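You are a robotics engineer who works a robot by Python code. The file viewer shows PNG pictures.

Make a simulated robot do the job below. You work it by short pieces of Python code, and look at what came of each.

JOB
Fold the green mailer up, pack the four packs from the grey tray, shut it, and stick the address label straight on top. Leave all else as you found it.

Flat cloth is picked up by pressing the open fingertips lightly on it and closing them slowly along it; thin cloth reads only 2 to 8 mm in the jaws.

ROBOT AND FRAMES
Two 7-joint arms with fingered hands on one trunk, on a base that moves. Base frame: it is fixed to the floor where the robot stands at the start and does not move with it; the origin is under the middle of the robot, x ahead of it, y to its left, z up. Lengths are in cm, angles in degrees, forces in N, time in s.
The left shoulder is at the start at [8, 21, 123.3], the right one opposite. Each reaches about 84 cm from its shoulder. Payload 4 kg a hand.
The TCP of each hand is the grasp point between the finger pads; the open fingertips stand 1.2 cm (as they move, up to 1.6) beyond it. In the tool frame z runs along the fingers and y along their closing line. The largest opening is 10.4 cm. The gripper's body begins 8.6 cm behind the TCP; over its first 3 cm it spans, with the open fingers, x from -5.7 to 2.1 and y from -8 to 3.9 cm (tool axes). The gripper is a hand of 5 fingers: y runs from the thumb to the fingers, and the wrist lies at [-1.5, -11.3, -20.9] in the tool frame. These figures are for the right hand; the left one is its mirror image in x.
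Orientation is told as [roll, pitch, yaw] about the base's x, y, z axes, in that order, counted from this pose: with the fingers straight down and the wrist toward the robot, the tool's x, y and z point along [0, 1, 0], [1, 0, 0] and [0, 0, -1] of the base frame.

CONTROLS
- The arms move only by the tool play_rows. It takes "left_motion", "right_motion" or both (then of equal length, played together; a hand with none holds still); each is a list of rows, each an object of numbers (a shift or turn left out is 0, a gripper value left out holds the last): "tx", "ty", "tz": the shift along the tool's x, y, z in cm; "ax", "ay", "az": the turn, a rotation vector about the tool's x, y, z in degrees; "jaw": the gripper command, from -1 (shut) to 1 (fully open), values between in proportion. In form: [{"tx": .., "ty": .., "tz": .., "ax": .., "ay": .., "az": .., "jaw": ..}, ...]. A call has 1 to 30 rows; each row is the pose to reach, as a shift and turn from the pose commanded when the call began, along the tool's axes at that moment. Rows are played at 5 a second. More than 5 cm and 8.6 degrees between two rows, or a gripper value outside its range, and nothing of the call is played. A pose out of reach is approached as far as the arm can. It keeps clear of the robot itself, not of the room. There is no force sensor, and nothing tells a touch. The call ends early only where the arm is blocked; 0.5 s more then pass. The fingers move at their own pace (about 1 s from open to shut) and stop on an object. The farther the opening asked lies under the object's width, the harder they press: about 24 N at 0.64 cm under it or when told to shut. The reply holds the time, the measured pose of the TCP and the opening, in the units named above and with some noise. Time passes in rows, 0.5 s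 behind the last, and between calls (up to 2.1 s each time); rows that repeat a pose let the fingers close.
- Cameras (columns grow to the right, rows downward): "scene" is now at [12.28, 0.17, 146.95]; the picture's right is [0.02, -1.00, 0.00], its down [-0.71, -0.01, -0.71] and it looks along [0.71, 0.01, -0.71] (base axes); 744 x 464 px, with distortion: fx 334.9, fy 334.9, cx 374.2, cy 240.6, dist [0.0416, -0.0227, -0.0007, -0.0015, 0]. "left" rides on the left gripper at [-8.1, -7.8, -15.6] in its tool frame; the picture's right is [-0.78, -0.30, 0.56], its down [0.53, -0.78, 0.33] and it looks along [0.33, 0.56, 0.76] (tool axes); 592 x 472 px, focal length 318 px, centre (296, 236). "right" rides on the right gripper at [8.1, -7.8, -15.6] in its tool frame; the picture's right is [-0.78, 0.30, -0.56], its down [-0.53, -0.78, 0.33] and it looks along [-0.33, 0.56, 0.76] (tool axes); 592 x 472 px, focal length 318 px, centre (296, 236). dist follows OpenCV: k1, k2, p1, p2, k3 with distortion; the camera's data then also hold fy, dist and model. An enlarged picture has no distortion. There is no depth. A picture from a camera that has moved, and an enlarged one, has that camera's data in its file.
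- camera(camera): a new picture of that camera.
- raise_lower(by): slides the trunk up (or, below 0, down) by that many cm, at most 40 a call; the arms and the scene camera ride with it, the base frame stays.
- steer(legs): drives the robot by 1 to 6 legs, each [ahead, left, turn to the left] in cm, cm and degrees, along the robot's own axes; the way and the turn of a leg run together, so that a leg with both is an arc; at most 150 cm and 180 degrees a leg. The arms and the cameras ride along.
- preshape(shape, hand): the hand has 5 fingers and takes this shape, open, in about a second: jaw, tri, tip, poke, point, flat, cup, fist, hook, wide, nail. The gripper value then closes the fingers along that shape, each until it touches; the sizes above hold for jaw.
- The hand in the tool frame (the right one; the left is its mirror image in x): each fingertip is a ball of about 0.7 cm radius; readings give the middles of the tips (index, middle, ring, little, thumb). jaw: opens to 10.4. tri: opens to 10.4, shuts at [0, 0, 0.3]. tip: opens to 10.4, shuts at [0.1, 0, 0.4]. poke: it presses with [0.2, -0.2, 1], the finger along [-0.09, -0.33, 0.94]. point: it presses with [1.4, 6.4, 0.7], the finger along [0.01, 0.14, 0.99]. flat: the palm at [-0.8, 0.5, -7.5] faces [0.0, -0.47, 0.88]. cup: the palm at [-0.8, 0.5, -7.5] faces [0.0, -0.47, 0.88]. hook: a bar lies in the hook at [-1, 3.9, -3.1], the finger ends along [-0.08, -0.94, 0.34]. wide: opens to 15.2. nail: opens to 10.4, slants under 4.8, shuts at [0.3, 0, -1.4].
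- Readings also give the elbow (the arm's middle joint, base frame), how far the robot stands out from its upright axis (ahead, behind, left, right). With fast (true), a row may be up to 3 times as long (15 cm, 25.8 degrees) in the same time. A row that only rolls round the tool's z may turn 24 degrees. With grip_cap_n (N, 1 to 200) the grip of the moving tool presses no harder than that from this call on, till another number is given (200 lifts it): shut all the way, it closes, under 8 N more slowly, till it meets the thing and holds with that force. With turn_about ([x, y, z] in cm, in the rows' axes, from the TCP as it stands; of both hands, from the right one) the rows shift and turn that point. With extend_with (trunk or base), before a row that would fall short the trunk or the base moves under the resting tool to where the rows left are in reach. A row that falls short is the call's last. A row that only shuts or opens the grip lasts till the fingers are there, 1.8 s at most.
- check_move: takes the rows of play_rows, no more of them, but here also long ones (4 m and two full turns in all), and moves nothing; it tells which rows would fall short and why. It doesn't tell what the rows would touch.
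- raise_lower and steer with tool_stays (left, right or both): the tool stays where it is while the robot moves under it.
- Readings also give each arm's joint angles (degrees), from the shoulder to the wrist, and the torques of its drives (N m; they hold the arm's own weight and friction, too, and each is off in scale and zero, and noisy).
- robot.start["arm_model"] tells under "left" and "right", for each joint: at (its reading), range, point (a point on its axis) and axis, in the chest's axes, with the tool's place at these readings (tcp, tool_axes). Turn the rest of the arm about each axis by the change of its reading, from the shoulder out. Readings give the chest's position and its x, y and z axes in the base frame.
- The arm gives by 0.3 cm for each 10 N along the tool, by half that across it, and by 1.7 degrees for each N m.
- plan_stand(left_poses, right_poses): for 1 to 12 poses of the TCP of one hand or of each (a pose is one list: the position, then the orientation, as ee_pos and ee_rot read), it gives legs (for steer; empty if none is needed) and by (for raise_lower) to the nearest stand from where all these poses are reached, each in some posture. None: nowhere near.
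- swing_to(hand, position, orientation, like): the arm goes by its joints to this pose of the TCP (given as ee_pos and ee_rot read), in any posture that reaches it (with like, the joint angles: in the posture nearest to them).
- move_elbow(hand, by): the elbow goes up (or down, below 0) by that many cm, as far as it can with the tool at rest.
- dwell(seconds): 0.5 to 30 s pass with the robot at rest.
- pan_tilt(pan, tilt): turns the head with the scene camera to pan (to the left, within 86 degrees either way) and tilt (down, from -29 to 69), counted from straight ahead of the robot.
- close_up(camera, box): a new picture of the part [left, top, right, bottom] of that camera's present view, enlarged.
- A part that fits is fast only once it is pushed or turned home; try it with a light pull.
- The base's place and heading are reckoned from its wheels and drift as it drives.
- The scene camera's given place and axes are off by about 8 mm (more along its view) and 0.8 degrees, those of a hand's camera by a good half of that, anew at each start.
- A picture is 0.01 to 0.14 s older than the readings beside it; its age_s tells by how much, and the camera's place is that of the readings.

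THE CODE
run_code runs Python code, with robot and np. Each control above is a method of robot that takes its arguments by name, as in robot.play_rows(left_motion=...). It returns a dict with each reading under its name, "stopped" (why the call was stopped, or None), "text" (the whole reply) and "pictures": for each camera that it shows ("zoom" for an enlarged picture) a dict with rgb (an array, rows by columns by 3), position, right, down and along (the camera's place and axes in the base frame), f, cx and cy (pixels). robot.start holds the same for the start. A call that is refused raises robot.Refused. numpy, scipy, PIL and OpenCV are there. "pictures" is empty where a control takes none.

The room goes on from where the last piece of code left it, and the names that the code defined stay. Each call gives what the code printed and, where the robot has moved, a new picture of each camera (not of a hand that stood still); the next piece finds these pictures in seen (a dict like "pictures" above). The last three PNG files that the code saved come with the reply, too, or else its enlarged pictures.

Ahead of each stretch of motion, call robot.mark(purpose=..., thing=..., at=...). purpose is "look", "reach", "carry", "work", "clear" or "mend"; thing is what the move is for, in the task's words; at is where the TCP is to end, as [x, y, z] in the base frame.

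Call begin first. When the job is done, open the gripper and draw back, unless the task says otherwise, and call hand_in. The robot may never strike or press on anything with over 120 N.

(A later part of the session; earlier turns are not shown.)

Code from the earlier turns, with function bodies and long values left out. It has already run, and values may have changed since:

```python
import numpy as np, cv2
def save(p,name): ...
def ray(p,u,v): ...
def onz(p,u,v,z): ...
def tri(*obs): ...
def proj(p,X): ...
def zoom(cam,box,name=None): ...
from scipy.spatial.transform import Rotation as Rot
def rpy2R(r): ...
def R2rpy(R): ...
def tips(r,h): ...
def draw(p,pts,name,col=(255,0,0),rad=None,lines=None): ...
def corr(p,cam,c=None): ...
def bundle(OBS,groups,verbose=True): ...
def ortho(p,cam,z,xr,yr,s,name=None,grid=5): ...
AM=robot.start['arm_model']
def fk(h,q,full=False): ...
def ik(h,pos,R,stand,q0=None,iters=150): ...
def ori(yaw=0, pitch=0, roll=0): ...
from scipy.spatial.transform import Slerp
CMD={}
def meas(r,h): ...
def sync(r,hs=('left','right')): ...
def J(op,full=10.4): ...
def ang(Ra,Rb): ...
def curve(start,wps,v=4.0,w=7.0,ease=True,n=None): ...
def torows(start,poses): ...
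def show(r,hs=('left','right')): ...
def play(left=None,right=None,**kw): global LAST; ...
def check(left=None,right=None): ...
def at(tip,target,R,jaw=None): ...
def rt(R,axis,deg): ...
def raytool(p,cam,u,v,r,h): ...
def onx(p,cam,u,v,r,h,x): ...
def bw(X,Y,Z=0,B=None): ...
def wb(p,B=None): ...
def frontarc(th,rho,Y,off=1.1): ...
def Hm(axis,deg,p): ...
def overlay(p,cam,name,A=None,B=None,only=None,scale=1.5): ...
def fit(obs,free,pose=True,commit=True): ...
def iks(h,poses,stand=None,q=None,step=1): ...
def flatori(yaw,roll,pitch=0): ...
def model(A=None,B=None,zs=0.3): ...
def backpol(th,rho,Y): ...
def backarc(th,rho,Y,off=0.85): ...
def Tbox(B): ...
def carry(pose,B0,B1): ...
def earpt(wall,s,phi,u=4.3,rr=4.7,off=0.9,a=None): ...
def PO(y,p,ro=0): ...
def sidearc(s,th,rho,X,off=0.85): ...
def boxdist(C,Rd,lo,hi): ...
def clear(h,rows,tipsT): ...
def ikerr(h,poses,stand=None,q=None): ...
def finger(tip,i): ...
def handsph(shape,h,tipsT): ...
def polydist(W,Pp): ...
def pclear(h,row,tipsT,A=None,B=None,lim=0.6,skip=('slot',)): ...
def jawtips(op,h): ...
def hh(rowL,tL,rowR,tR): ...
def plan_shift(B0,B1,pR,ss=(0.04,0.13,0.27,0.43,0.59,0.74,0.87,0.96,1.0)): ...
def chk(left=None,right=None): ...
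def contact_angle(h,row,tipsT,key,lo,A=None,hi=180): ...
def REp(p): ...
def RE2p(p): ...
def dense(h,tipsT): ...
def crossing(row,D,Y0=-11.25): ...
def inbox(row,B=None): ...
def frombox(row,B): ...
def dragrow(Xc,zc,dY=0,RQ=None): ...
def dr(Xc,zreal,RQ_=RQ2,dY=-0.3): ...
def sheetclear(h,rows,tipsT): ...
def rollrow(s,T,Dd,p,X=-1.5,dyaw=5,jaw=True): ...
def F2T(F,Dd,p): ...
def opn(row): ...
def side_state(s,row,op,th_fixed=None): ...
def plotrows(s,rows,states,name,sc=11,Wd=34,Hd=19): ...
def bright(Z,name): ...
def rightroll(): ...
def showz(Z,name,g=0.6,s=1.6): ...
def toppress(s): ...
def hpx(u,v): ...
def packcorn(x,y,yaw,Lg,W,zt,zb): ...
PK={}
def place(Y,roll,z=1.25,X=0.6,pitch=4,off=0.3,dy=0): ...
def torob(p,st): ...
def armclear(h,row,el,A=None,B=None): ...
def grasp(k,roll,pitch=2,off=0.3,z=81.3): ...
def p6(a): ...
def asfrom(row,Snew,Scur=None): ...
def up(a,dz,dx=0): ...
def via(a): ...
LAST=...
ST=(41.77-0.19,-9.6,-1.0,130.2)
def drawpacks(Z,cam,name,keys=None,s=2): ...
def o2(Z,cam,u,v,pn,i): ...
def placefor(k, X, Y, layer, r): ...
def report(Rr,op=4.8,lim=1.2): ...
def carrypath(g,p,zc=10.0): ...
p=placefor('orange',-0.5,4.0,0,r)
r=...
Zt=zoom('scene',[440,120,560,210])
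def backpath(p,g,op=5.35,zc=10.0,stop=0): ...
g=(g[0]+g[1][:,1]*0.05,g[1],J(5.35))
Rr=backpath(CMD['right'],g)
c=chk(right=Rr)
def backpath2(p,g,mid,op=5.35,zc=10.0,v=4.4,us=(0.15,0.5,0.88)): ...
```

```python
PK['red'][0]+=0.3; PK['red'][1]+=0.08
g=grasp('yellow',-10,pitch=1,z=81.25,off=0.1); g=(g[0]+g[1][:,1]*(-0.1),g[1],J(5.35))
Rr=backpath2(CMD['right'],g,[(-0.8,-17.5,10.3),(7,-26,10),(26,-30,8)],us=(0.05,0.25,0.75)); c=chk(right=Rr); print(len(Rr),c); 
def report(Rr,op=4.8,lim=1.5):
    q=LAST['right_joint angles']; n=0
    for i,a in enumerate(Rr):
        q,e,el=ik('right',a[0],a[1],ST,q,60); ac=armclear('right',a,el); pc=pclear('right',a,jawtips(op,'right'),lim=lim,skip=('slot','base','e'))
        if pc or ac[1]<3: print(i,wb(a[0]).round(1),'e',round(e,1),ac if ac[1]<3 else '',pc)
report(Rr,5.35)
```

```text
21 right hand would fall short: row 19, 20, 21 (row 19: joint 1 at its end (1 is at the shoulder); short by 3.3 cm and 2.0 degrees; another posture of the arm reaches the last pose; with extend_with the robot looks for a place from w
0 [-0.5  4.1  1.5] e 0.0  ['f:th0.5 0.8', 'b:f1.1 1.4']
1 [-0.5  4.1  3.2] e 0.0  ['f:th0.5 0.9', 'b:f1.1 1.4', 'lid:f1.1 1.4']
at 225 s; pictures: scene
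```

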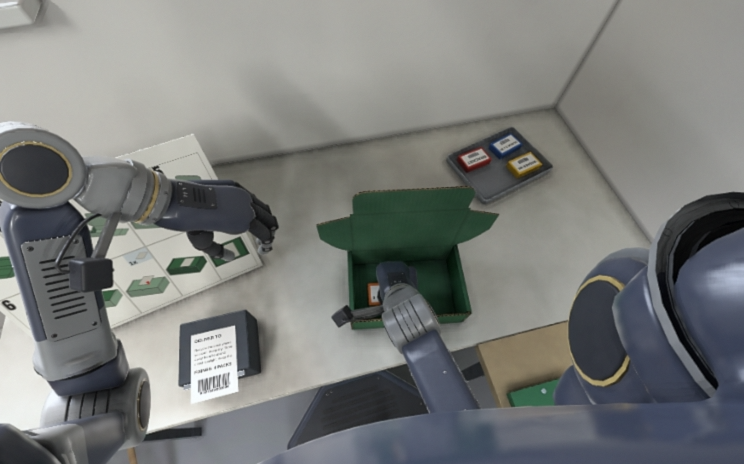

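```python
gbl=grasp('blue',-24,pitch=2,z=81.4)
def test(R2): 
    t=chk(right=R2+[up(R2[-1],4),up(gbl,4),gbl]); return 'ok' if 'every' in t else t[29:75]
import itertools
for y2 in (-23.5,-24.5,-26):
  for zz in (7,10,15):
    for us in ((0.15,0.5,0.88),(0,0.05,0.6)):
        R2=backpath2(CMD['right'],g,[(-0.5,-17,max(10.3,zz-3)),(7,y2,zz),(26,y2-4,min(zz,10)-1.5)],us=us)
        cl=min([9]+[float(s.split()[-1]) for a in R2[4:] for s in pclear('right',a,jawtips(5.35,'right'),lim=4,skip=('slot','base','e'))])
        print(y2,zz,us,len(R2),test(R2),cl)
```

```text
-23.5 7 (0.15, 0.5, 0.88) 22 ok -0.2
-23.5 7 (0, 0.05, 0.6) 22 ok -0.1
-23.5 10 (0.15, 0.5, 0.88) 22 ok 1.6
-23.5 10 (0, 0.05, 0.6) 22 ok 1.7
-23.5 15 (0.15, 0.5, 0.88) 22 ok 1.5
-23.5 15 (0, 0.05, 0.6) 22 ok 1.7
-24.5 7 (0.15, 0.5, 0.88) 22 ok 0.9
-24.5 7 (0, 0.05, 0.6) 22 ok 0.5
-24.5 10 (0.15, 0.5, 0.88) 21 row 19, 20, 21, 22, 23, 24 (row 19: joint 1 at 1.6
-24.5 10 (0, 0.05, 0.6) 21 ok 1.9
-24.5 15 (0.15, 0.5, 0.88) 22 ok 1.6
-24.5 15 (0, 0.05, 0.6) 22 ok 1.9
-26 7 (0.15, 0.5, 0.88) 21 row 19, 20, 21, 22, 23, 24 (row 19: joint 1 at 1.8
-26 7 (0, 0.05, 0.6) 21 ok 1.9
-26 10 (0.15, 0.5, 0.88) 21 row 19, 20, 21, 22, 23, 24 (row 19: joint 1 at 1.8
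-26 10 (0, 0.05, 0.6) 21 ok 1.9
-26 15 (0.15, 0.5, 0.88) 22 ok 1.8
-26 15 (0, 0.05, 0.6) 22 ok 1.9
at 225 s; pictures: scene
```

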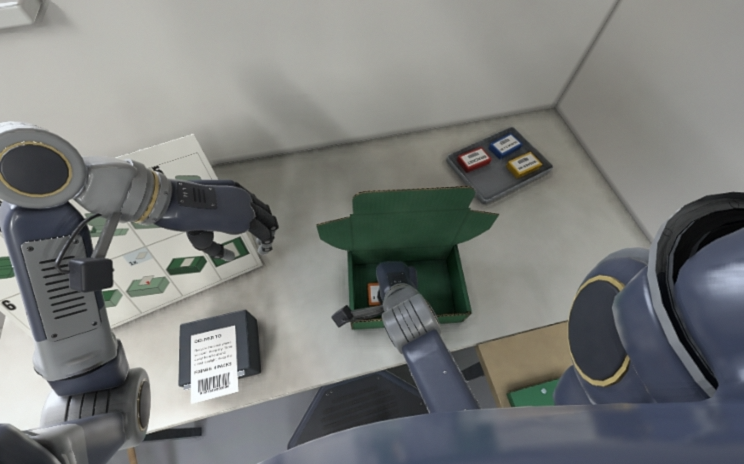

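```python
R2=backpath2(CMD['right'],g,[(-0.8,-17,11.3),(7,-24.5,13),(26,-28.5,8.5)],us=(0,0.05,0.6)); t=test(R2); print(t,len(R2)); report(R2,5.35)
if t=='ok':
    robot.mark(purpose='reach',thing='yellow pack',at=[float(x) for x in g[0]])
    r=play(right=R2); print(tips(r,'right'))
    Zr=zoom('right',[170,130,420,420]); drawpacks(Zr,'right','packs.png',['red','yellow','blue'])
```

```text
ok 22
0 [-0.5  4.1  1.5] e 0.0  ['f:th0.5 0.8', 'b:f1.1 1.4']
1 [-0.5  4.1  3.1] e 0.0  ['f:th0.5 0.9', 'b:f1.1 1.4', 'lid:f1.1 1.4']
2 [-0.7  4.1  6.1] e 0.0  ['f:th0.3 1.5']
t 230.6 stopped None chest z 130.24
  right [ 96.2  -68.5   81.82] [-9.8, -1.0, 9.4] err [ 0.19 -0.03  0.24] 0.3deg w 5.33 elbow [68.57, -43.77, 111.38] q [37.1, 53.4, 46.7, 22.4, 1.7, -50.9, -88.6]
[[ 99.5  -67.45  81.3 ]
 [ 99.73 -69.04  81.63]
 [ 99.96 -70.74  82.27]
 [100.37 -71.91  83.85]
 [ 92.88 -69.11  81.48]]
at 231 s; pictures: scene, right, packs.png
```

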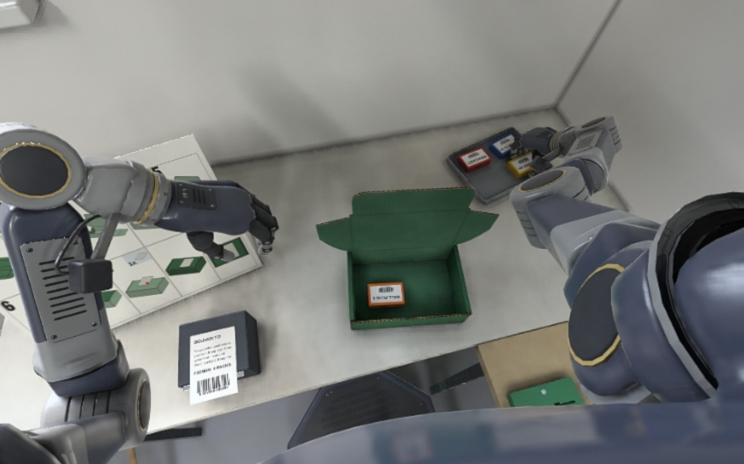

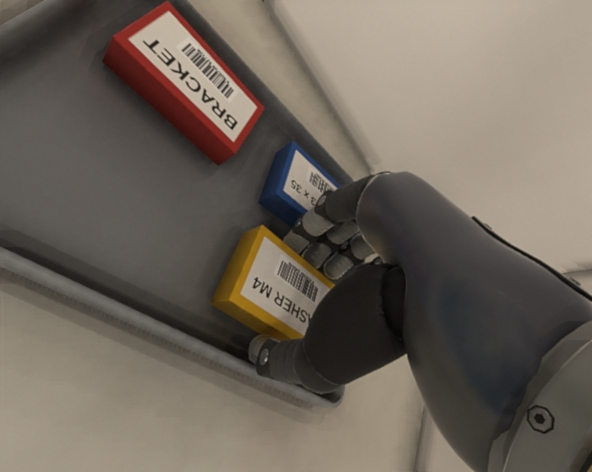

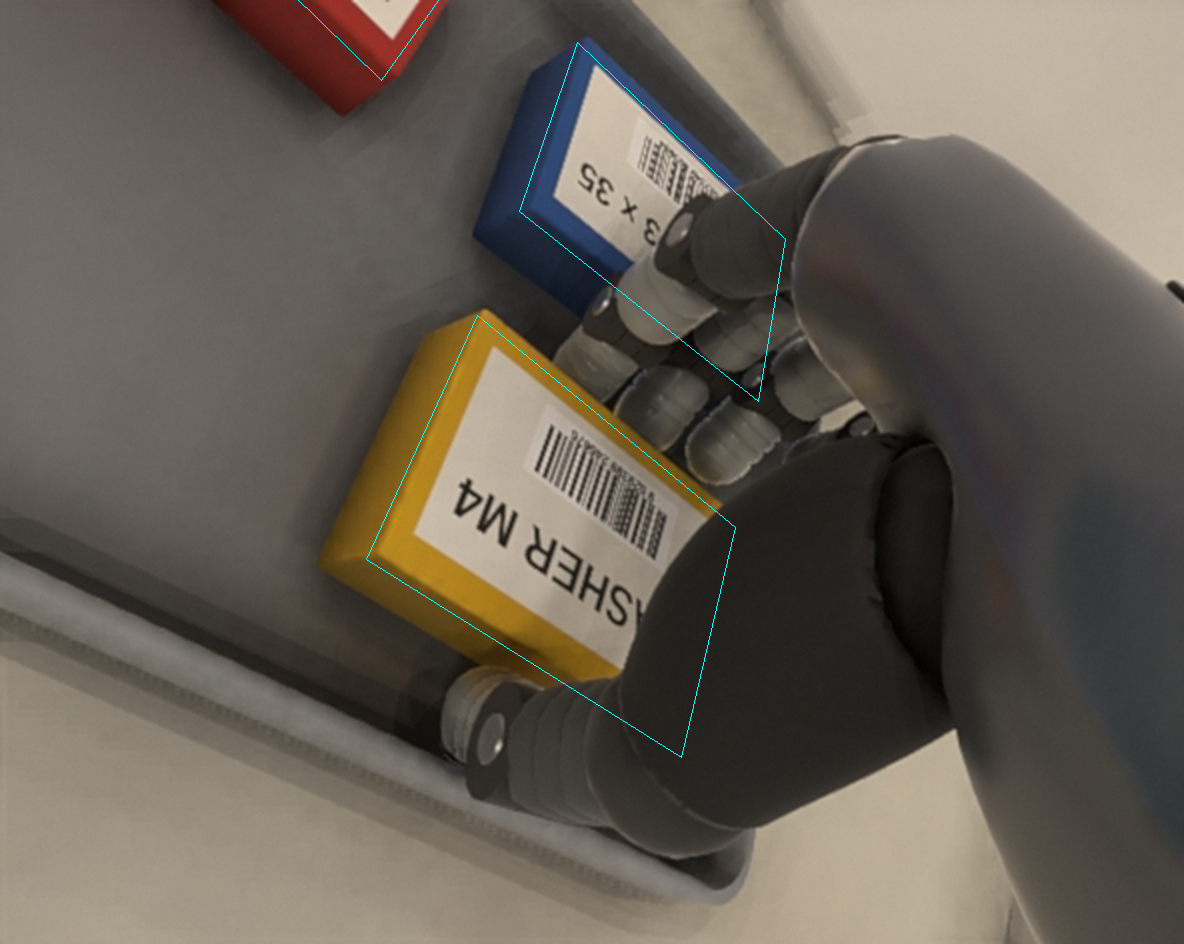

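```python
g=(CMD['right'][0]+[0,0,-0.1],CMD['right'][1],None)
r=play(right=[(g[0],g[1],J(3.6)),(g[0],g[1],J(3.6))]); print(tips(r,'right'))
p=placefor('yellow',-0.5,-4.0,0,r); print(wb(p[0]))
Rr=carrypath(CMD['right'],p); c=chk(right=Rr); print(len(Rr),c); report(Rr,5.0)
```

```text
t 231.5 stopped None chest z 130.24
  right [ 96.13 -68.51  81.78] [-9.8, -1.1, 9.7] err [ 0.12 -0.04  0.3 ] 0.2deg w 4.34 elbow [68.52, -44.04, 111.25] q [37.6, 53.7, 46.5, 21.6, 1.6, -50.9, -89.1]
[[ 98.79 -67.54  81.35]
 [ 99.11 -69.16  81.64]
 [ 99.41 -70.77  82.32]
 [ 99.32 -72.12  83.74]
 [ 93.21 -69.08  81.42]]
[-0.53 -3.9   1.78]
19 every row is in reach
16 [-0.6 -3.9  4.1] e 0.0  ['f:th0.5 1.1']
17 [-0.5 -3.9  2.5] e 0.0  ['f:th0.5 0.9', 'b:f1.1 1.5', 'lid:f1.1 1.5']
18 [-0.5 -3.9  1.8] e 0.0  ['f:th0.5 0.9', 'b:f1.1 1.5']
at 232 s; pictures: scene, right
```

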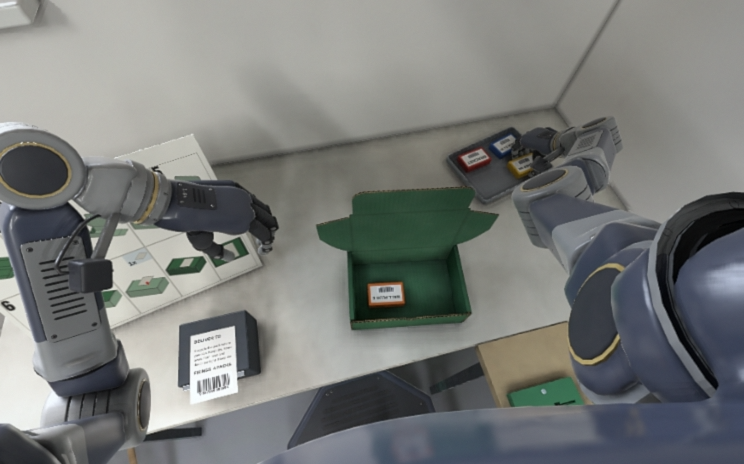

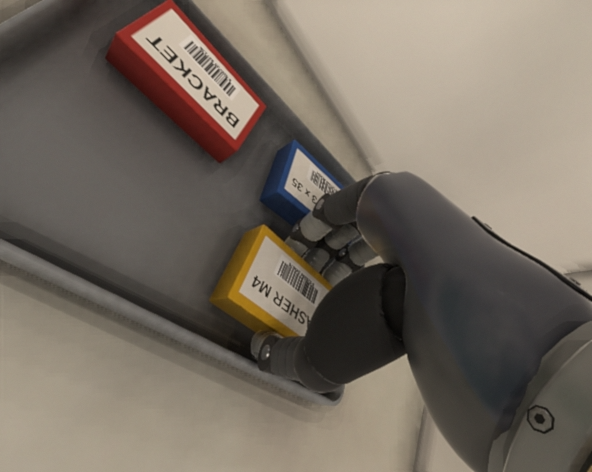

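```python
robot.mark(purpose='carry',thing='yellow pack',at=[float(x) for x in p[0]])
r=play(right=Rr); print(wb(tips(r,'right')[0]),wb(tips(r,'right')[4]))
Zt=zoom('scene',[440,120,560,210]); drawpacks(Zt,'scene','tray.png',['red','blue'])
```

```text
t 235.8 stopped None chest z 130.41
  right [ 71.06 -29.82  81.93] [-10.2, -0.7, -13.2] err [0.02 0.21 0.15] 0.4deg w 4.1 elbow [31.12, -21.98, 108.08] q [25.9, -39.5, -23.0, 112.0, -35.4, -40.0, 16.6]
[ 2.23 -3.2   1.48] [-3.53 -3.76  1.59]
at 236 s; pictures: scene, right, tray.png
```

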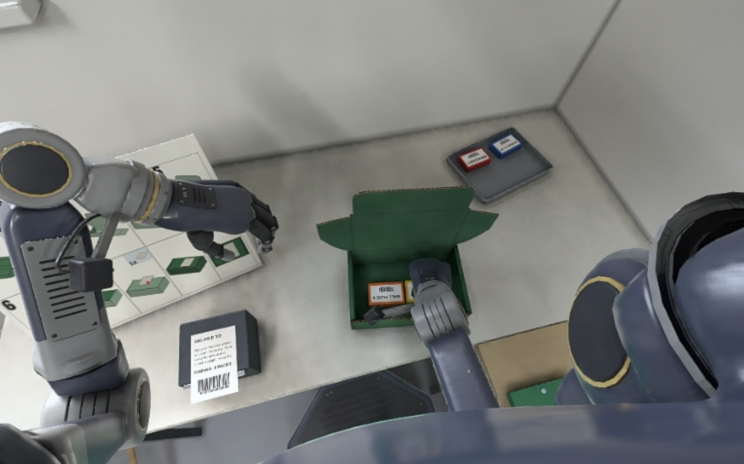

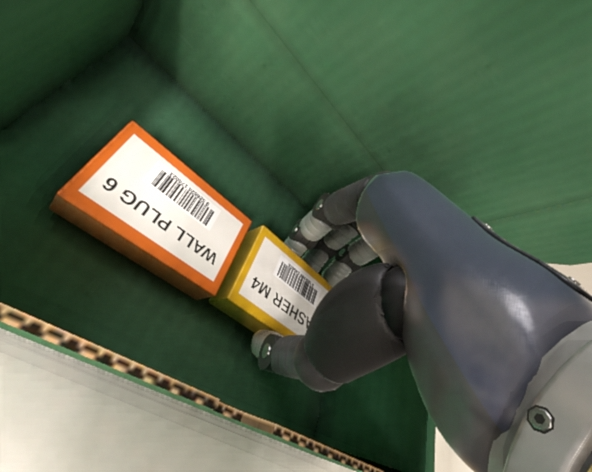

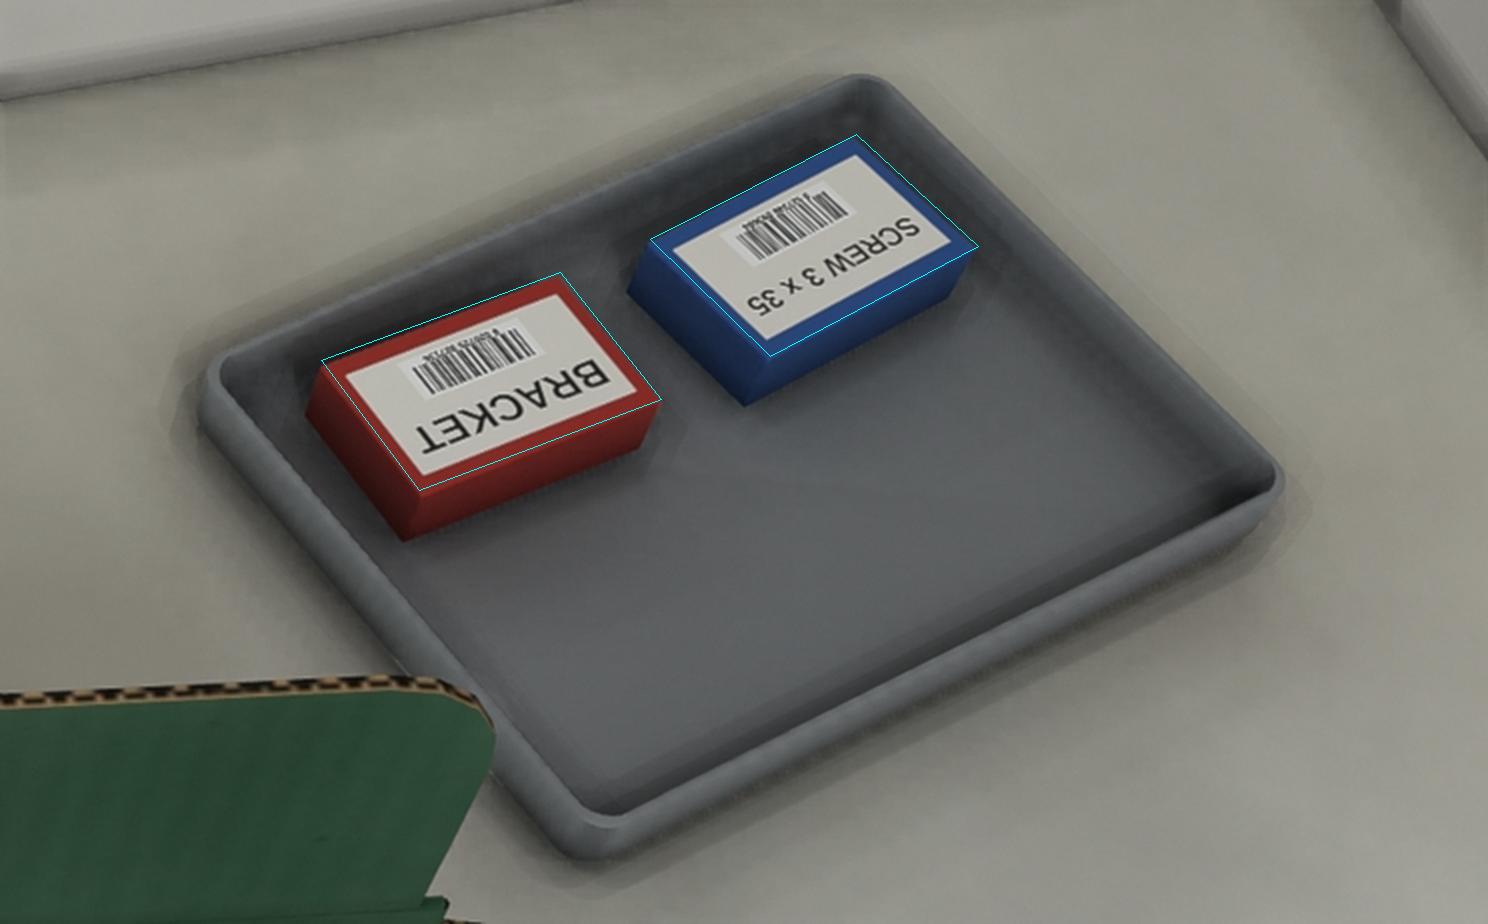

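```python
def elbowcircle(row,h='right'):
    ch=np.array(LAST['chest position']); Ax=np.array(LAST['chest axes']).T
    sh=ch+Ax@np.array([7.67,-21 if h=='right' else 21,0.03]); wr=row[0]+row[1]@np.array([-1.5 if h=='right' else 1.5,-11.3,-20.9])
    P_=np.array(AM['right']['point']); l1=np.linalg.norm(P_[3]-P_[1]); l2=np.linalg.norm(P_[5]-P_[3])
    d=np.linalg.norm(wr-sh); a=(l1*l1-l2*l2+d*d)/(2*d); rr=np.sqrt(max(0,l1*l1-a*a)); u=(wr-sh)/d
    dn=np.array([0,0,-1.]); dn-=u*(dn@u); dn/=np.linalg.norm(dn); sd=np.cross(u,dn)
    return lambda s: sh+u*a+rr*(np.cos(np.radians(s))*dn+np.sin(np.radians(s))*sd)
for roll in (0,6):
    g=grasp('red',roll,pitch=1,z=81.3,off=0.1); E=elbowcircle(g)
    print(roll,[(s,E(s).round().tolist(),float(armclear('right',g,E(s))[1])) for s in (-40,-20,0,20,40,60)])
g=grasp('red',4,pitch=1,z=81.3,off=0.1); g=(g[0]+g[1][:,1]*(-0.25),g[1],J(5.5))
gb=wb(g[0]); print(gb)
for zz,us in ((13,(0,0.05,0.6)),(13,(0.15,0.5,0.88)),(11,(0.15,0.5,0.88))):
    R2=backpath2(CMD['right'],g,[(-0.8,-17,11.3),(7,-24.5,zz),(26,-24.5,9.5)],us=us,op=5.5); t=test(R2); print(t,len(R2)); report(R2,5.5)
```

```text
0 [(-40, [64.0, -48.0, 110.0], 7.4), (-20, [65.0, -45.0, 109.0], 5.7), (0, [66.0, -43.0, 109.0], 4.3), (20, [68.0, -40.0, 109.0], 3.7), (40, [70.0, -39.0, 110.0], 2.0), (60, [72.0, -38.0, 113.0], 1.2)]
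6 [(-40, [66.0, -48.0, 112.0], 8.6), (-20, [67.0, -46.0, 111.0], 7.4), (0, [68.0, -45.0, 111.0], 6.5), (20, [69.0, -43.0, 111.0], 5.8), (40, [70.0, -42.0, 112.0], 4.7), (60, [72.0, -41.0, 114.0], 4.3)]
[ 35.08 -22.97   1.65]
ok 19
0 [-0.5 -3.9  1.8] e 0.0  ['f:th0.5 0.8', 'b:f1.1 1.4']
1 [-0.6 -3.9  3.5] e 0.0  ['f:th0.5 0.8', 'b:f1.1 1.5', 'lid:f1.1 1.4']
15 [ 31.8 -23.5   7.8] e 0.0 ('tuck', np.float64(2.5)) []
16 [ 34.9 -23.    5.9] e 0.0 ('tuck', np.float64(2.9)) []
ok 19
0 [-0.5 -3.9  1.8] e 0.0  ['f:th0.5 0.8', 'b:f1.1 1.4']
1 [-0.6 -3.9  3.5] e 0.0  ['f:th0.5 0.8', 'b:f1.1 1.5', 'lid:f1.1 1.4']
ok 19
0 [-0.5 -3.9  1.8] e 0.0  ['f:th0.5 0.8', 'b:f1.1 1.4']
1 [-0.6 -3.9  3.5] e 0.0  ['f:th0.5 0.8', 'b:f1.1 1.5', 'lid:f1.1 1.4']
at 236 s; pictures: scene
```

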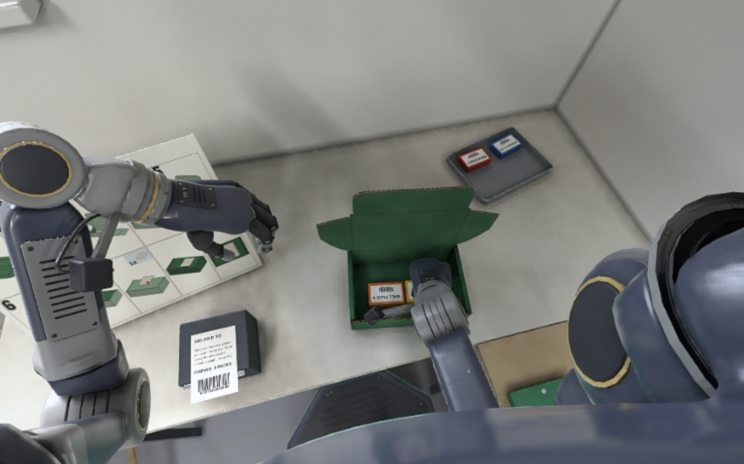

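```python
Z3=zoom('scene',[450,122,530,175]); c3=corr(Z3,'scene')
o=ortho(Z3,'scene',82.2,(96,111),(-74,-48),50,'ortho.png',grid=1)
Zh=seen['right'] if 'right' in seen else None
```

```text
at 236 s; pictures: ortho.png
```

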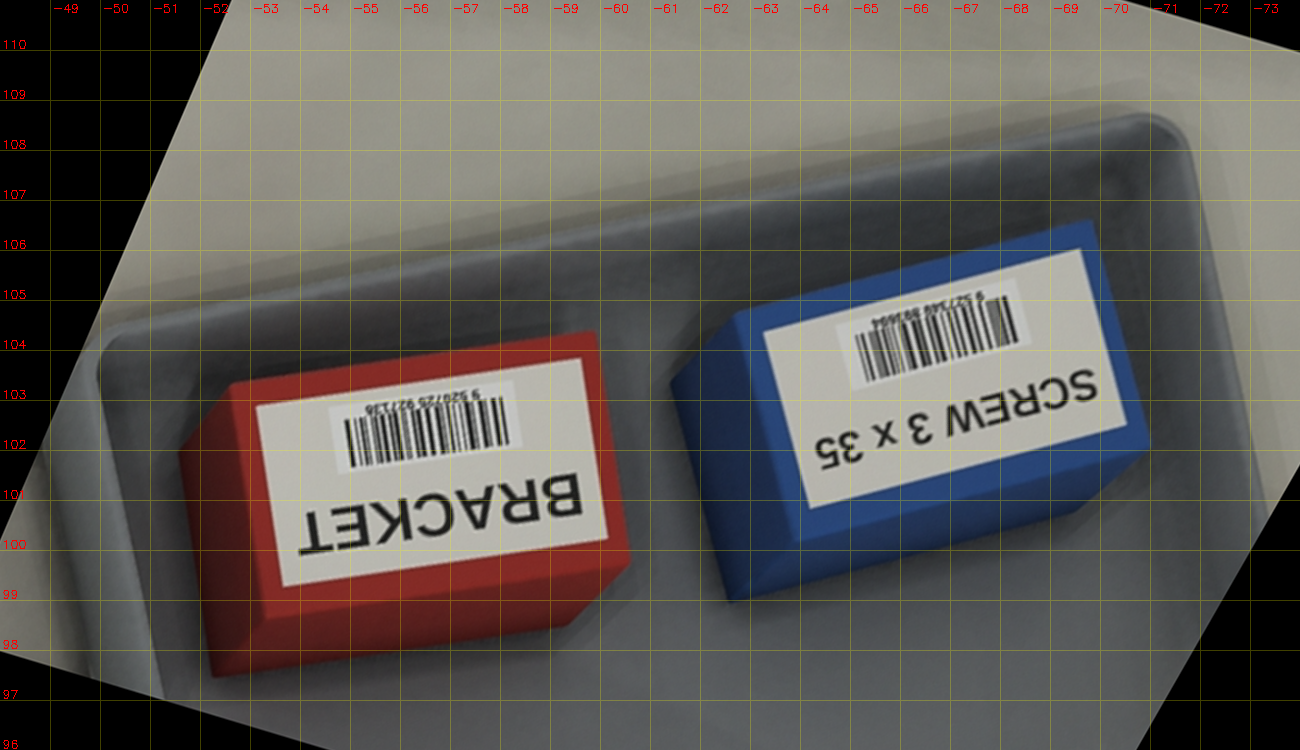

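```python
PK['red'][2]=8.3
g=grasp('red',4,pitch=1,z=81.3,off=0.3); g=(g[0]+g[1][:,1]*(-0.5),g[1],J(5.5))
R2=backpath2(CMD['right'],g,[(-0.8,-17,11.3),(7,-25.5,12),(26,-25.5,8.5)],us=(0.2,0.6,0.95),op=5.5); t=test(R2); print(t,len(R2)); report(R2,5.5)
w=[min(float(armclear('right',a,elbowcircle(a)(s))[1]) for s in (-20,0,20,40)) for a in R2[8:]]; print(w)
if t=='ok' and min(w)>1.5:
    robot.mark(purpose='reach',thing='red pack',at=[float(x) for x in g[0]])
    r=play(right=R2); print(tips(r,'right'))
    Zr=zoom('right',[170,130,420,420]); drawpacks(Zr,'right','packs.png',['red','blue'])
```

```text
ok 19
0 [-0.5 -3.9  1.8] e 0.0  ['f:th0.5 0.8', 'b:f1.1 1.4']
1 [-0.6 -3.9  3.5] e 0.0  ['f:th0.5 0.8', 'lid:f1.1 1.4']
[11.3, 9.2, 7.5, 5.8, 4.2, 2.9, 2.0, 1.4, 1.9, 2.6, 3.3]
at 236 s; pictures: scene
```

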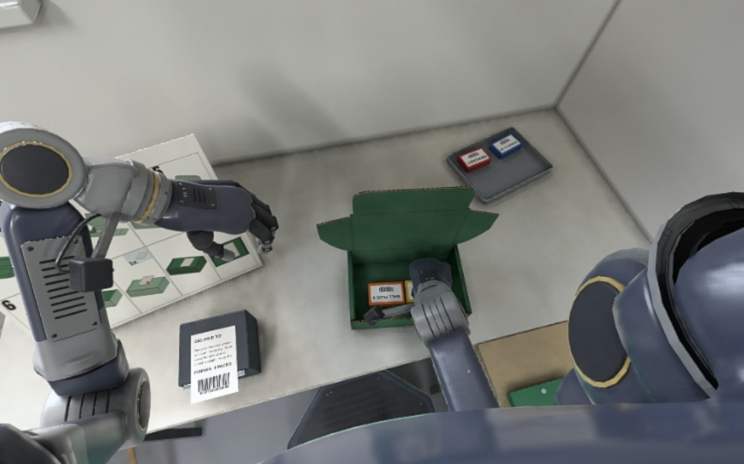

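```python
g=grasp('red',7,pitch=1,z=81.38,off=0.3); g=(g[0]+g[1][:,1]*(-0.5),g[1],J(5.5))
R2=backpath2(CMD['right'],g,[(-0.8,-17,11.3),(7,-26,12),(27,-26.5,8.5)],us=(0.2,0.6,0.95),op=5.5); t=test(R2); print(t,len(R2)); report(R2,5.5)
w=[min(float(armclear('right',a,elbowcircle(a)(s))[1]) for s in (-20,0,20,40)) for a in R2[8:]]; print(w)
if t=='ok' and min(w)>1.5:
    robot.mark(purpose='reach',thing='red pack',at=[float(x) for x in g[0]])
    r=play(right=R2); print(tips(r,'right'))
    Zr=zoom('right',[170,130,420,420]); drawpacks(Zr,'right','packs.png',['red','blue'])
```

```text
ok 19
0 [-0.5 -3.9  1.8] e 0.0  ['f:th0.5 0.8', 'b:f1.1 1.4']
1 [-0.6 -3.9  3.5] e 0.0  ['f:th0.5 0.8', 'lid:f1.1 1.4']
[10.9, 8.8, 7.3, 5.7, 4.3, 3.2, 2.7, 2.4, 3.0, 3.9, 4.9]
t 241.1 stopped None chest z 130.38
  right [101.21 -56.59  82.06] [6.7, -1.2, 8.2] err [ 0.08 -0.07  0.3 ] 0.4deg w 5.44 elbow [71.01, -40.9, 111.78] q [27.8, 54.5, 50.5, 20.7, -0.6, -56.6, -71.8]
[[104.46 -55.47  81.82]
 [104.77 -57.08  81.55]
 [105.07 -58.81  81.82]
 [105.48 -60.49  82.89]
 [ 97.81 -57.11  81.74]]
at 241 s; pictures: scene, right, packs.png
```

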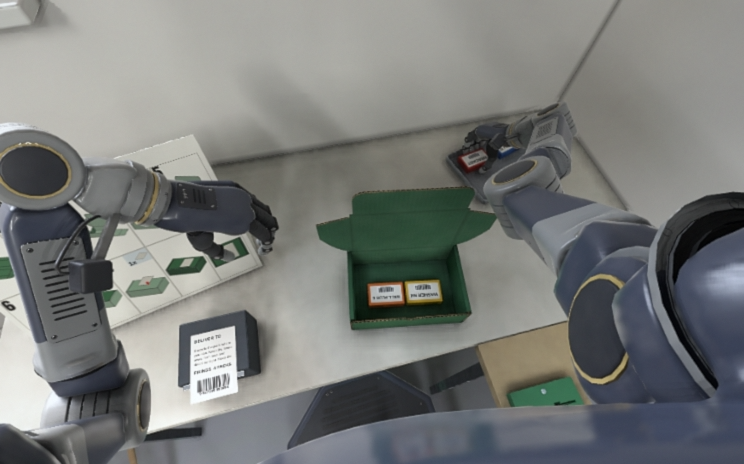

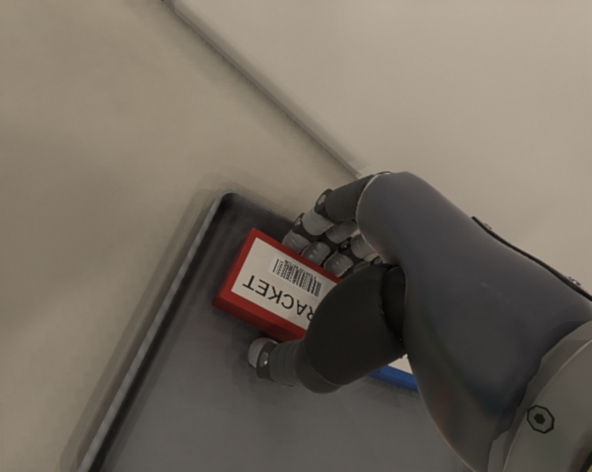

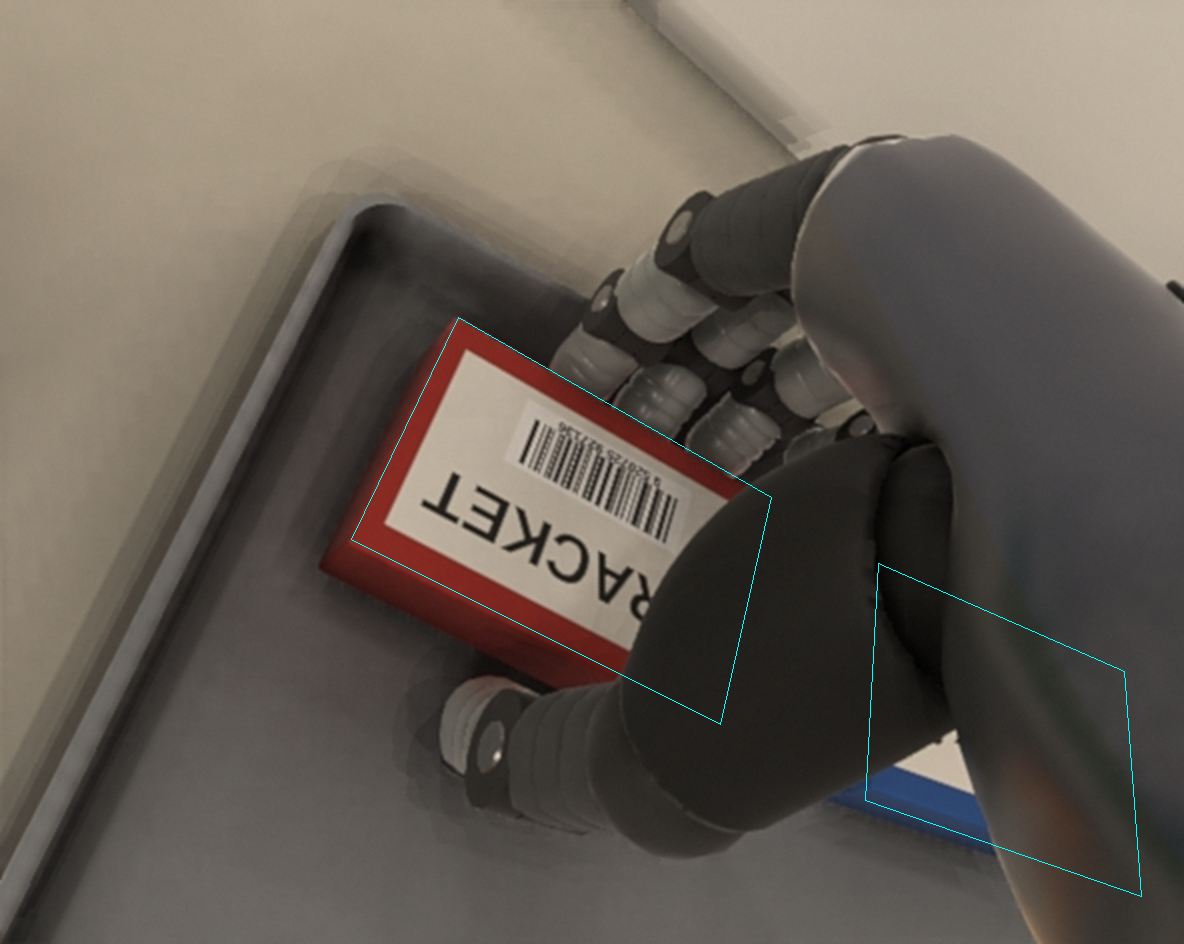

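```python
g=(CMD['right'][0]+[0,0,-0.33],CMD['right'][1],None)
r=play(right=[(g[0],g[1],None),(g[0],g[1],J(3.6))]); print(tips(r,'right'))
E=elbowcircle(meas(r,'right')); print([(s,round(float(np.linalg.norm(E(s)-r['right_elbow'])),1)) for s in range(20,80,10)])
Zbox=zoom('scene',[340,240,480,335]); cbx=corr(Zbox,'scene')
p=placefor('red',-0.5,4.0,1,r); print(wb(p[0]))
def carrypath2(g,p,zc=10.0,side=-27,y1=-27):
    def Rm(u): return Slerp([0,1],Rot.from_matrix([g[1],p[1]]))(u).as_matrix()
    pb=wb(p[0]); gb=wb(g[0])
    wps=[(g[0]+[0,0,2.4],g[1]),(bw(gb[0]-6,y1,7.0),Rm(0.05)),(bw(7,side,zc),Rm(0.5)),(bw(-1.0,-18.5,zc+0.3),Rm(0.85)),(bw(-1.5,pb[1]-2.5,zc+0.2),p[1]),(bw(pb[0]-0.2,pb[1],max(zc-3.2,pb[2]+3)),p[1]),(p[0]+[0,0,0.7],p[1])]
    return curve(g,wps,v=4.4,w=7.5)+[(p[0],p[1],None)]
for y1 in (-27,-30):
    Rr=carrypath2(CMD['right'],p,y1=y1,side=-28); c=chk(right=Rr); print(len(Rr),c)
    for s in (30,50,60): print(s,[float(armclear('right',a,elbowcircle(a)(s))[1]) for a in Rr[:12]])
```

```text
t 242.6 stopped None chest z 130.37
  right [101.14 -56.63  81.64] [6.5, -1.3, 8.2] err [ 0.01 -0.11  0.21] 0.6deg w 4.28 elbow [70.66, -41.23, 112.09] q [28.5, 54.8, 50.4, 19.1, -0.6, -55.5, -72.2]
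[[103.86 -55.64  81.36]
 [104.14 -57.3   81.17]
 [104.18 -58.93  81.5 ]
 [104.31 -60.69  82.42]
 [ 98.08 -57.02  81.3 ]]
[(20, 2.9), (30, 1.8), (40, 0.8), (50, 0.7), (60, 1.7), (70, 2.8)]
[-0.53  4.14  3.44]
21 every row is in reach
30 [4.8, 4.2, 4.6, 5.1, 5.8, 7.0, 8.6, 10.1, 11.3, 11.5, 12.4, 14.6]
50 [3.7, 2.8, 2.4, 2.1, 2.2, 3.0, 4.1, 5.0, 5.7, 6.4, 7.6, 9.5]
60 [3.7, 2.8, 2.3, 1.7, 1.4, 1.8, 2.4, 2.9, 3.1, 3.5, 4.5, 6.2]
22 every row is in reach
30 [4.8, 4.5, 5.7, 6.4, 6.4, 6.7, 7.7, 9.1, 10.4, 11.3, 11.7, 12.9]
50 [3.7, 3.2, 4.0, 4.1, 3.3, 3.0, 3.5, 4.2, 5.1, 5.9, 6.7, 8.0]
60 [3.7, 3.3, 4.0, 3.9, 2.8, 2.1, 2.1, 2.4, 2.8, 3.2, 3.8, 4.8]
at 243 s; pictures: scene, right, 594_zoom.png
```

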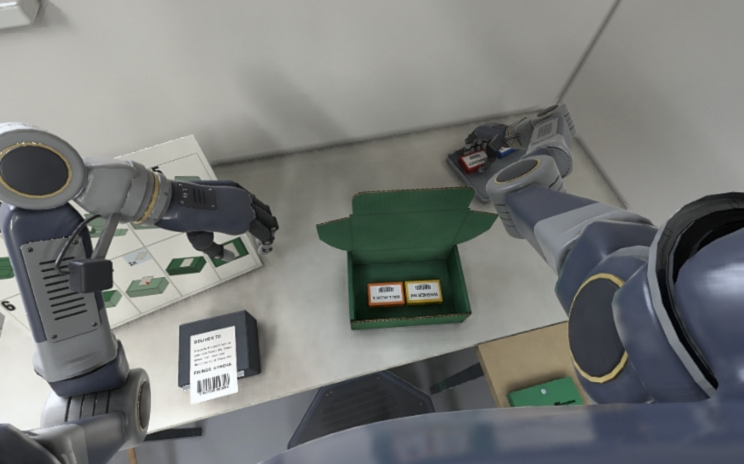

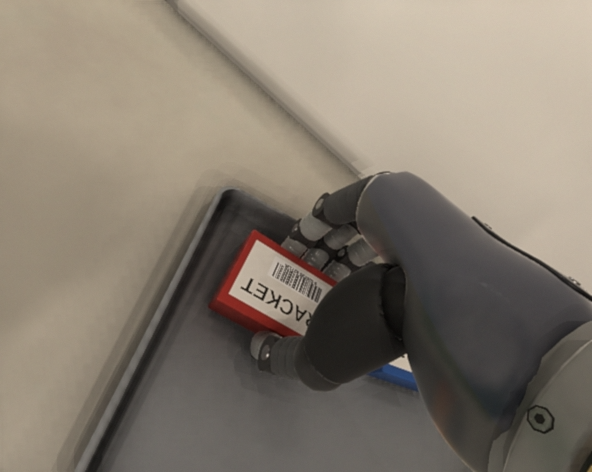

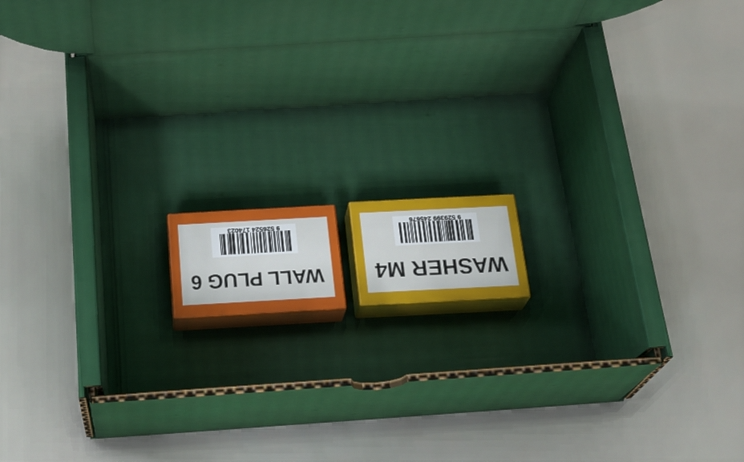

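```python
oc=np.mean([wb(onz(cbx,u,v,82.1)) for u,v in [(167,214),(334,205),(346,308),(172,319)]],0); yc=np.mean([wb(onz(cbx,u,v,82.1)) for u,v in [(349,202),(514,195),(530,296),(356,306)]],0); print(oc,yc)
p=placefor('red',oc[0],oc[1],1,r)
Rr=carrypath2(CMD['right'],p,y1=-30,side=-28); c=chk(right=Rr); print(len(Rr),c); report(Rr,5)
if 'every' in c:
    robot.mark(purpose='carry',thing='red pack',at=[float(x) for x in p[0]])
    r=play(right=Rr); print(wb(tips(r,'right')[0]),wb(tips(r,'right')[4]))
    Zt=zoom('scene',[440,120,560,210]); drawpacks(Zt,'scene','tray.png',['blue'])
```

```text
[-0.54  4.06  2.1 ] [-0.58 -3.99  2.1 ]
22 every row is in reach
19 [-0.7  4.2  5.7] e 0.0  ['f:th0.3 1.5']
20 [-0.6  4.2  4.1] e 0.0  ['f:th0.5 1.2']
21 [-0.6  4.2  3.4] e 0.0  ['f:th0.5 0.9', 'lid:f1.1 1.5']
t 247.8 stopped None chest z 130.26
  right [ 72.79 -22.02  83.59] [7.0, -1.2, -13.1] err [-0.04  0.1   0.15] 0.2deg w 4.0 elbow [30.42, -21.93, 108.39] q [26.5, -39.9, -28.2, 113.7, -21.1, -39.2, 15.9]
[2.2  4.89 3.31] [-3.7   4.35  3.27]
at 248 s; pictures: scene, right, tray.png
```

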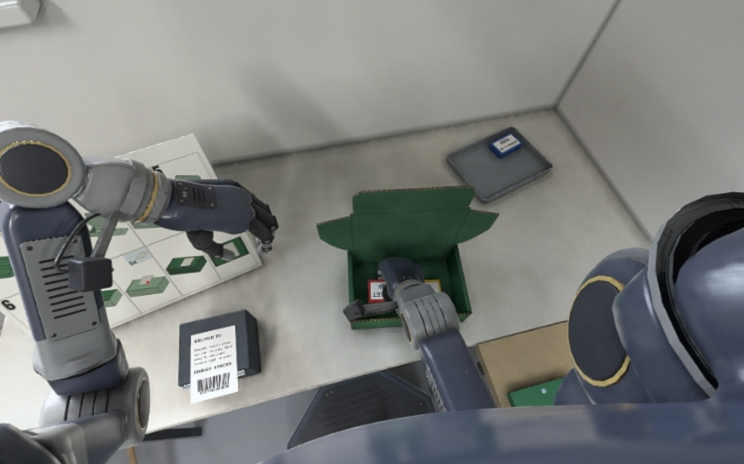

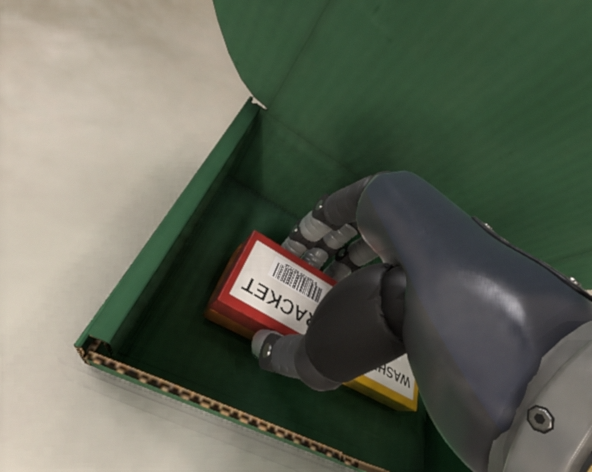

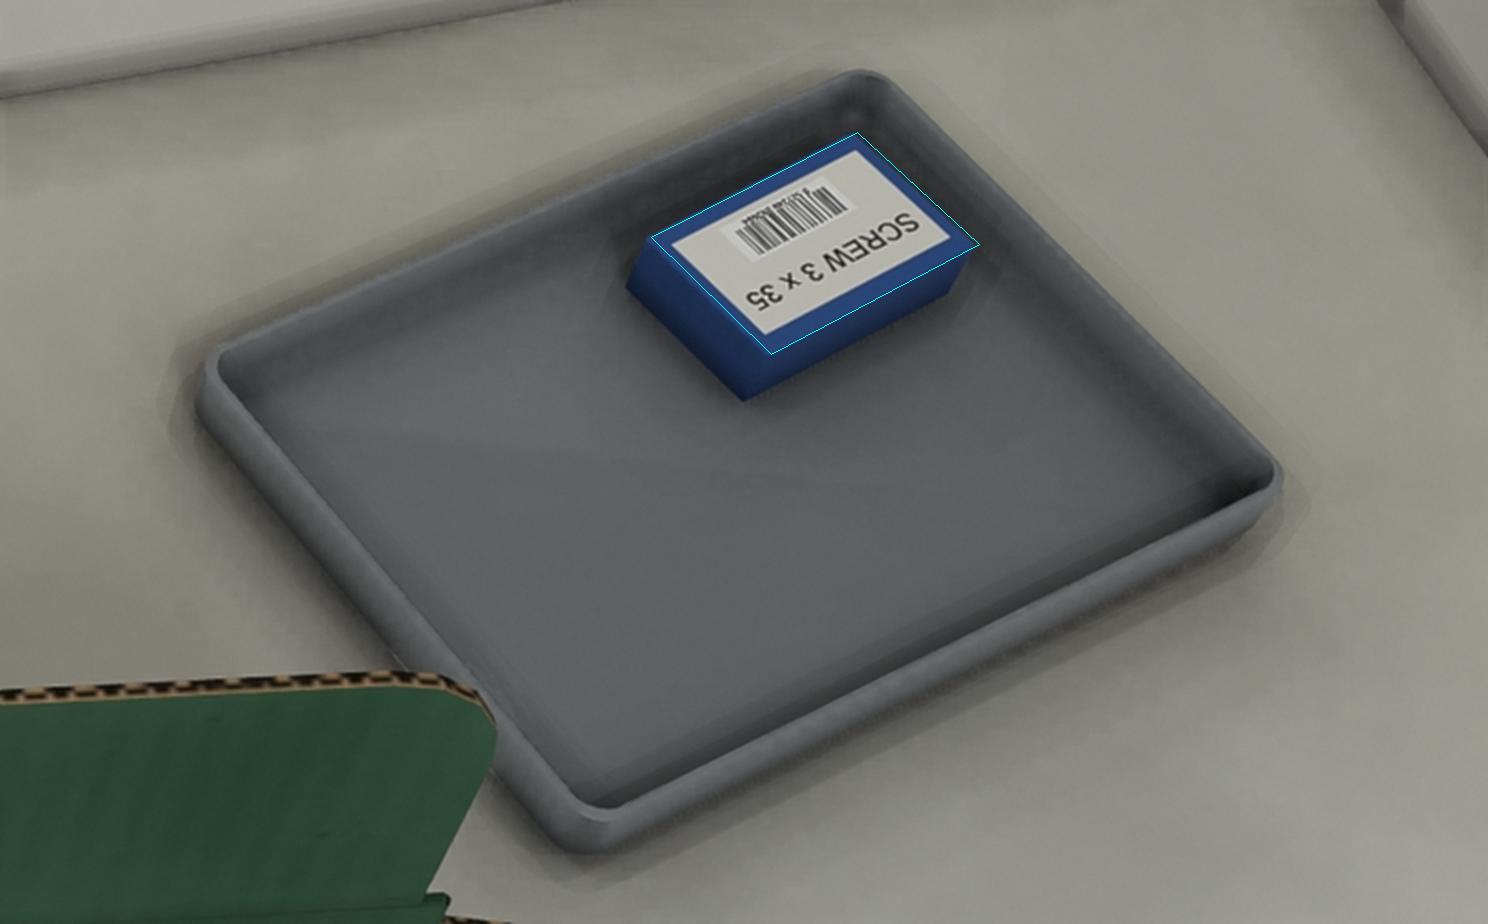

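```python
PK['blue'][0]+=0.2; PK['blue'][1]-=0.05
g=grasp('blue',-22,pitch=1,z=81.22,off=0.0); g=(g[0]+g[1][:,1]*(-0.38),g[1],J(5.5))
R2=backpath2(CMD['right'],g,[(-0.8,-17,11.3),(7,-26,12.5),(29,-33,8.5)],us=(0.05,0.2,0.6),op=5.5); t=chk(right=R2); print(t,len(R2)); report(R2,5.5)
for s in (20,45,55): w=[float(armclear('right',a,elbowcircle(a)(s))[1]) for a in R2[9:]]; print(s,w)
print(jawtips(5.5,'right')@g[1].T+g[0])
if 'every' in t and min(w)>2.5:
    robot.mark(purpose='reach',thing='blue pack',at=[float(x) for x in g[0]])
    r=play(right=R2); print(tips(r,'right'))
    Zr=zoom('right',[170,130,420,420]); drawpacks(Zr,'right','packs.png',['blue'])
```

```text
right hand would fall short: row 19, 20, 21, 22, 23 (row 19: joint 1 at its end (1 is at the shoulder); short by 0.4 cm and 0.0 degrees; another posture of the arm reaches the last pose; with extend_with the robot looks for a plac 23
0 [-0.6  4.2  3.4] e 0.0  ['f:th0.5 0.8', 'b:f1.1 1.4', 'lid:f1.1 1.4']
1 [-0.6  4.2  5. ] e 0.0  ['f:th0.3 1.2', 'lid:f1.1 1.5']
20 [15.1, 13.0, 11.7, 11.0, 10.7, 9.5, 7.9, 6.7, 5.8, 5.5, 5.8, 6.6, 7.6, 10.1]
45 [11.7, 10.2, 8.7, 7.3, 5.9, 4.6, 3.5, 2.7, 2.3, 2.1, 3.1, 5.0, 6.6, 10.1]
55 [7.9, 6.6, 5.6, 5.0, 4.0, 2.9, 2.0, 1.4, 1.2, 1.4, 2.8, 4.9, 6.5, 10.1]
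[[106.56 -65.75  81.  ]
 [106.94 -67.26  81.63]
 [107.36 -68.64  82.65]
 [107.55 -69.52  84.3 ]
 [ 99.89 -68.01  81.2 ]]
at 248 s; pictures: scene
```

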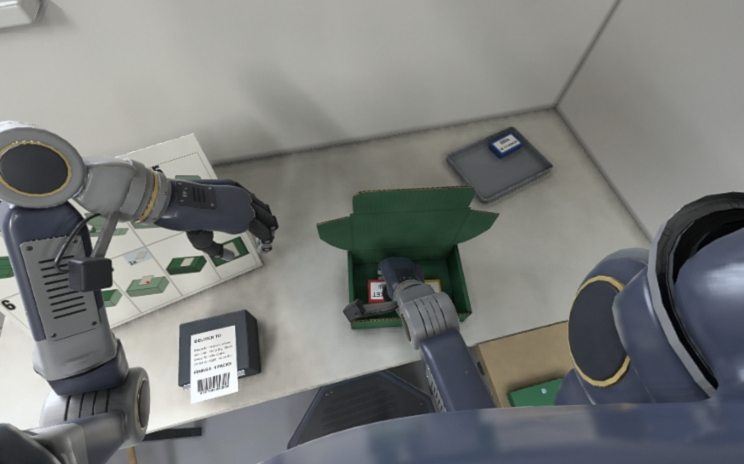

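```python
best=[]
for y2 in (-24,-25.5):
  for zz in (12,15):
    for m3 in ((27,-29,9),(29,-33,9),(31,-36,8)):
      for us in ((0,0.05,0.35),(0,0.2,0.6)):
        R2=backpath2(CMD['right'],g,[(-0.8,-17,max(11.3,zz-2.5)),(7,y2,zz),m3],us=us,op=5.5); t=chk(right=R2)
        w=min(float(armclear('right',a,elbowcircle(a)(48))[1]) for a in R2[9:])
        print(y2,zz,m3,us,len(R2),'ok' if 'every' in t else t[29:60],w)
```

```text
-24 12 (27, -29, 9) (0, 0.05, 0.35) 22 ok 0.7
-24 12 (27, -29, 9) (0, 0.2, 0.6) 22 ok 0.6
-24 12 (29, -33, 9) (0, 0.05, 0.35) 23 ok 2.1
-24 12 (29, -33, 9) (0, 0.2, 0.6) 22 ok 1.7
-24 12 (31, -36, 8) (0, 0.05, 0.35) 24 ok 2.9
-24 12 (31, -36, 8) (0, 0.2, 0.6) 23 ok 2.9
-24 15 (27, -29, 9) (0, 0.05, 0.35) 23 ok 0.7
-24 15 (27, -29, 9) (0, 0.2, 0.6) 22 ok 0.6
-24 15 (29, -33, 9) (0, 0.05, 0.35) 23 ok 2.1
-24 15 (29, -33, 9) (0, 0.2, 0.6) 23 ok 1.7
-24 15 (31, -36, 8) (0, 0.05, 0.35) 24 ok 2.8
-24 15 (31, -36, 8) (0, 0.2, 0.6) 23 ok 2.8
-25.5 12 (27, -29, 9) (0, 0.05, 0.35) 23 row 19, 20, 21, 22, 23 (row 19: 0.7
-25.5 12 (27, -29, 9) (0, 0.2, 0.6) 22 ok 0.5
-25.5 12 (29, -33, 9) (0, 0.05, 0.35) 23 ok 2.1
-25.5 12 (29, -33, 9) (0, 0.2, 0.6) 22 ok 1.7
-25.5 12 (31, -36, 8) (0, 0.05, 0.35) 24 ok 3.0
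-25.5 12 (31, -36, 8) (0, 0.2, 0.6) 23 row 19, 20, 21, 22, 23 (row 19: 2.9
-25.5 15 (27, -29, 9) (0, 0.05, 0.35) 23 ok 0.7
-25.5 15 (27, -29, 9) (0, 0.2, 0.6) 22 ok 0.5
-25.5 15 (29, -33, 9) (0, 0.05, 0.35) 24 row 19, 20, 21, 22, 23, 24 (row 2.2
-25.5 15 (29, -33, 9) (0, 0.2, 0.6) 23 row 19, 20, 21, 22, 23 (row 19: 1.7
-25.5 15 (31, -36, 8) (0, 0.05, 0.35) 24 ok 2.9
-25.5 15 (31, -36, 8) (0, 0.2, 0.6) 23 ok 2.8
at 248 s; pictures: scene
```

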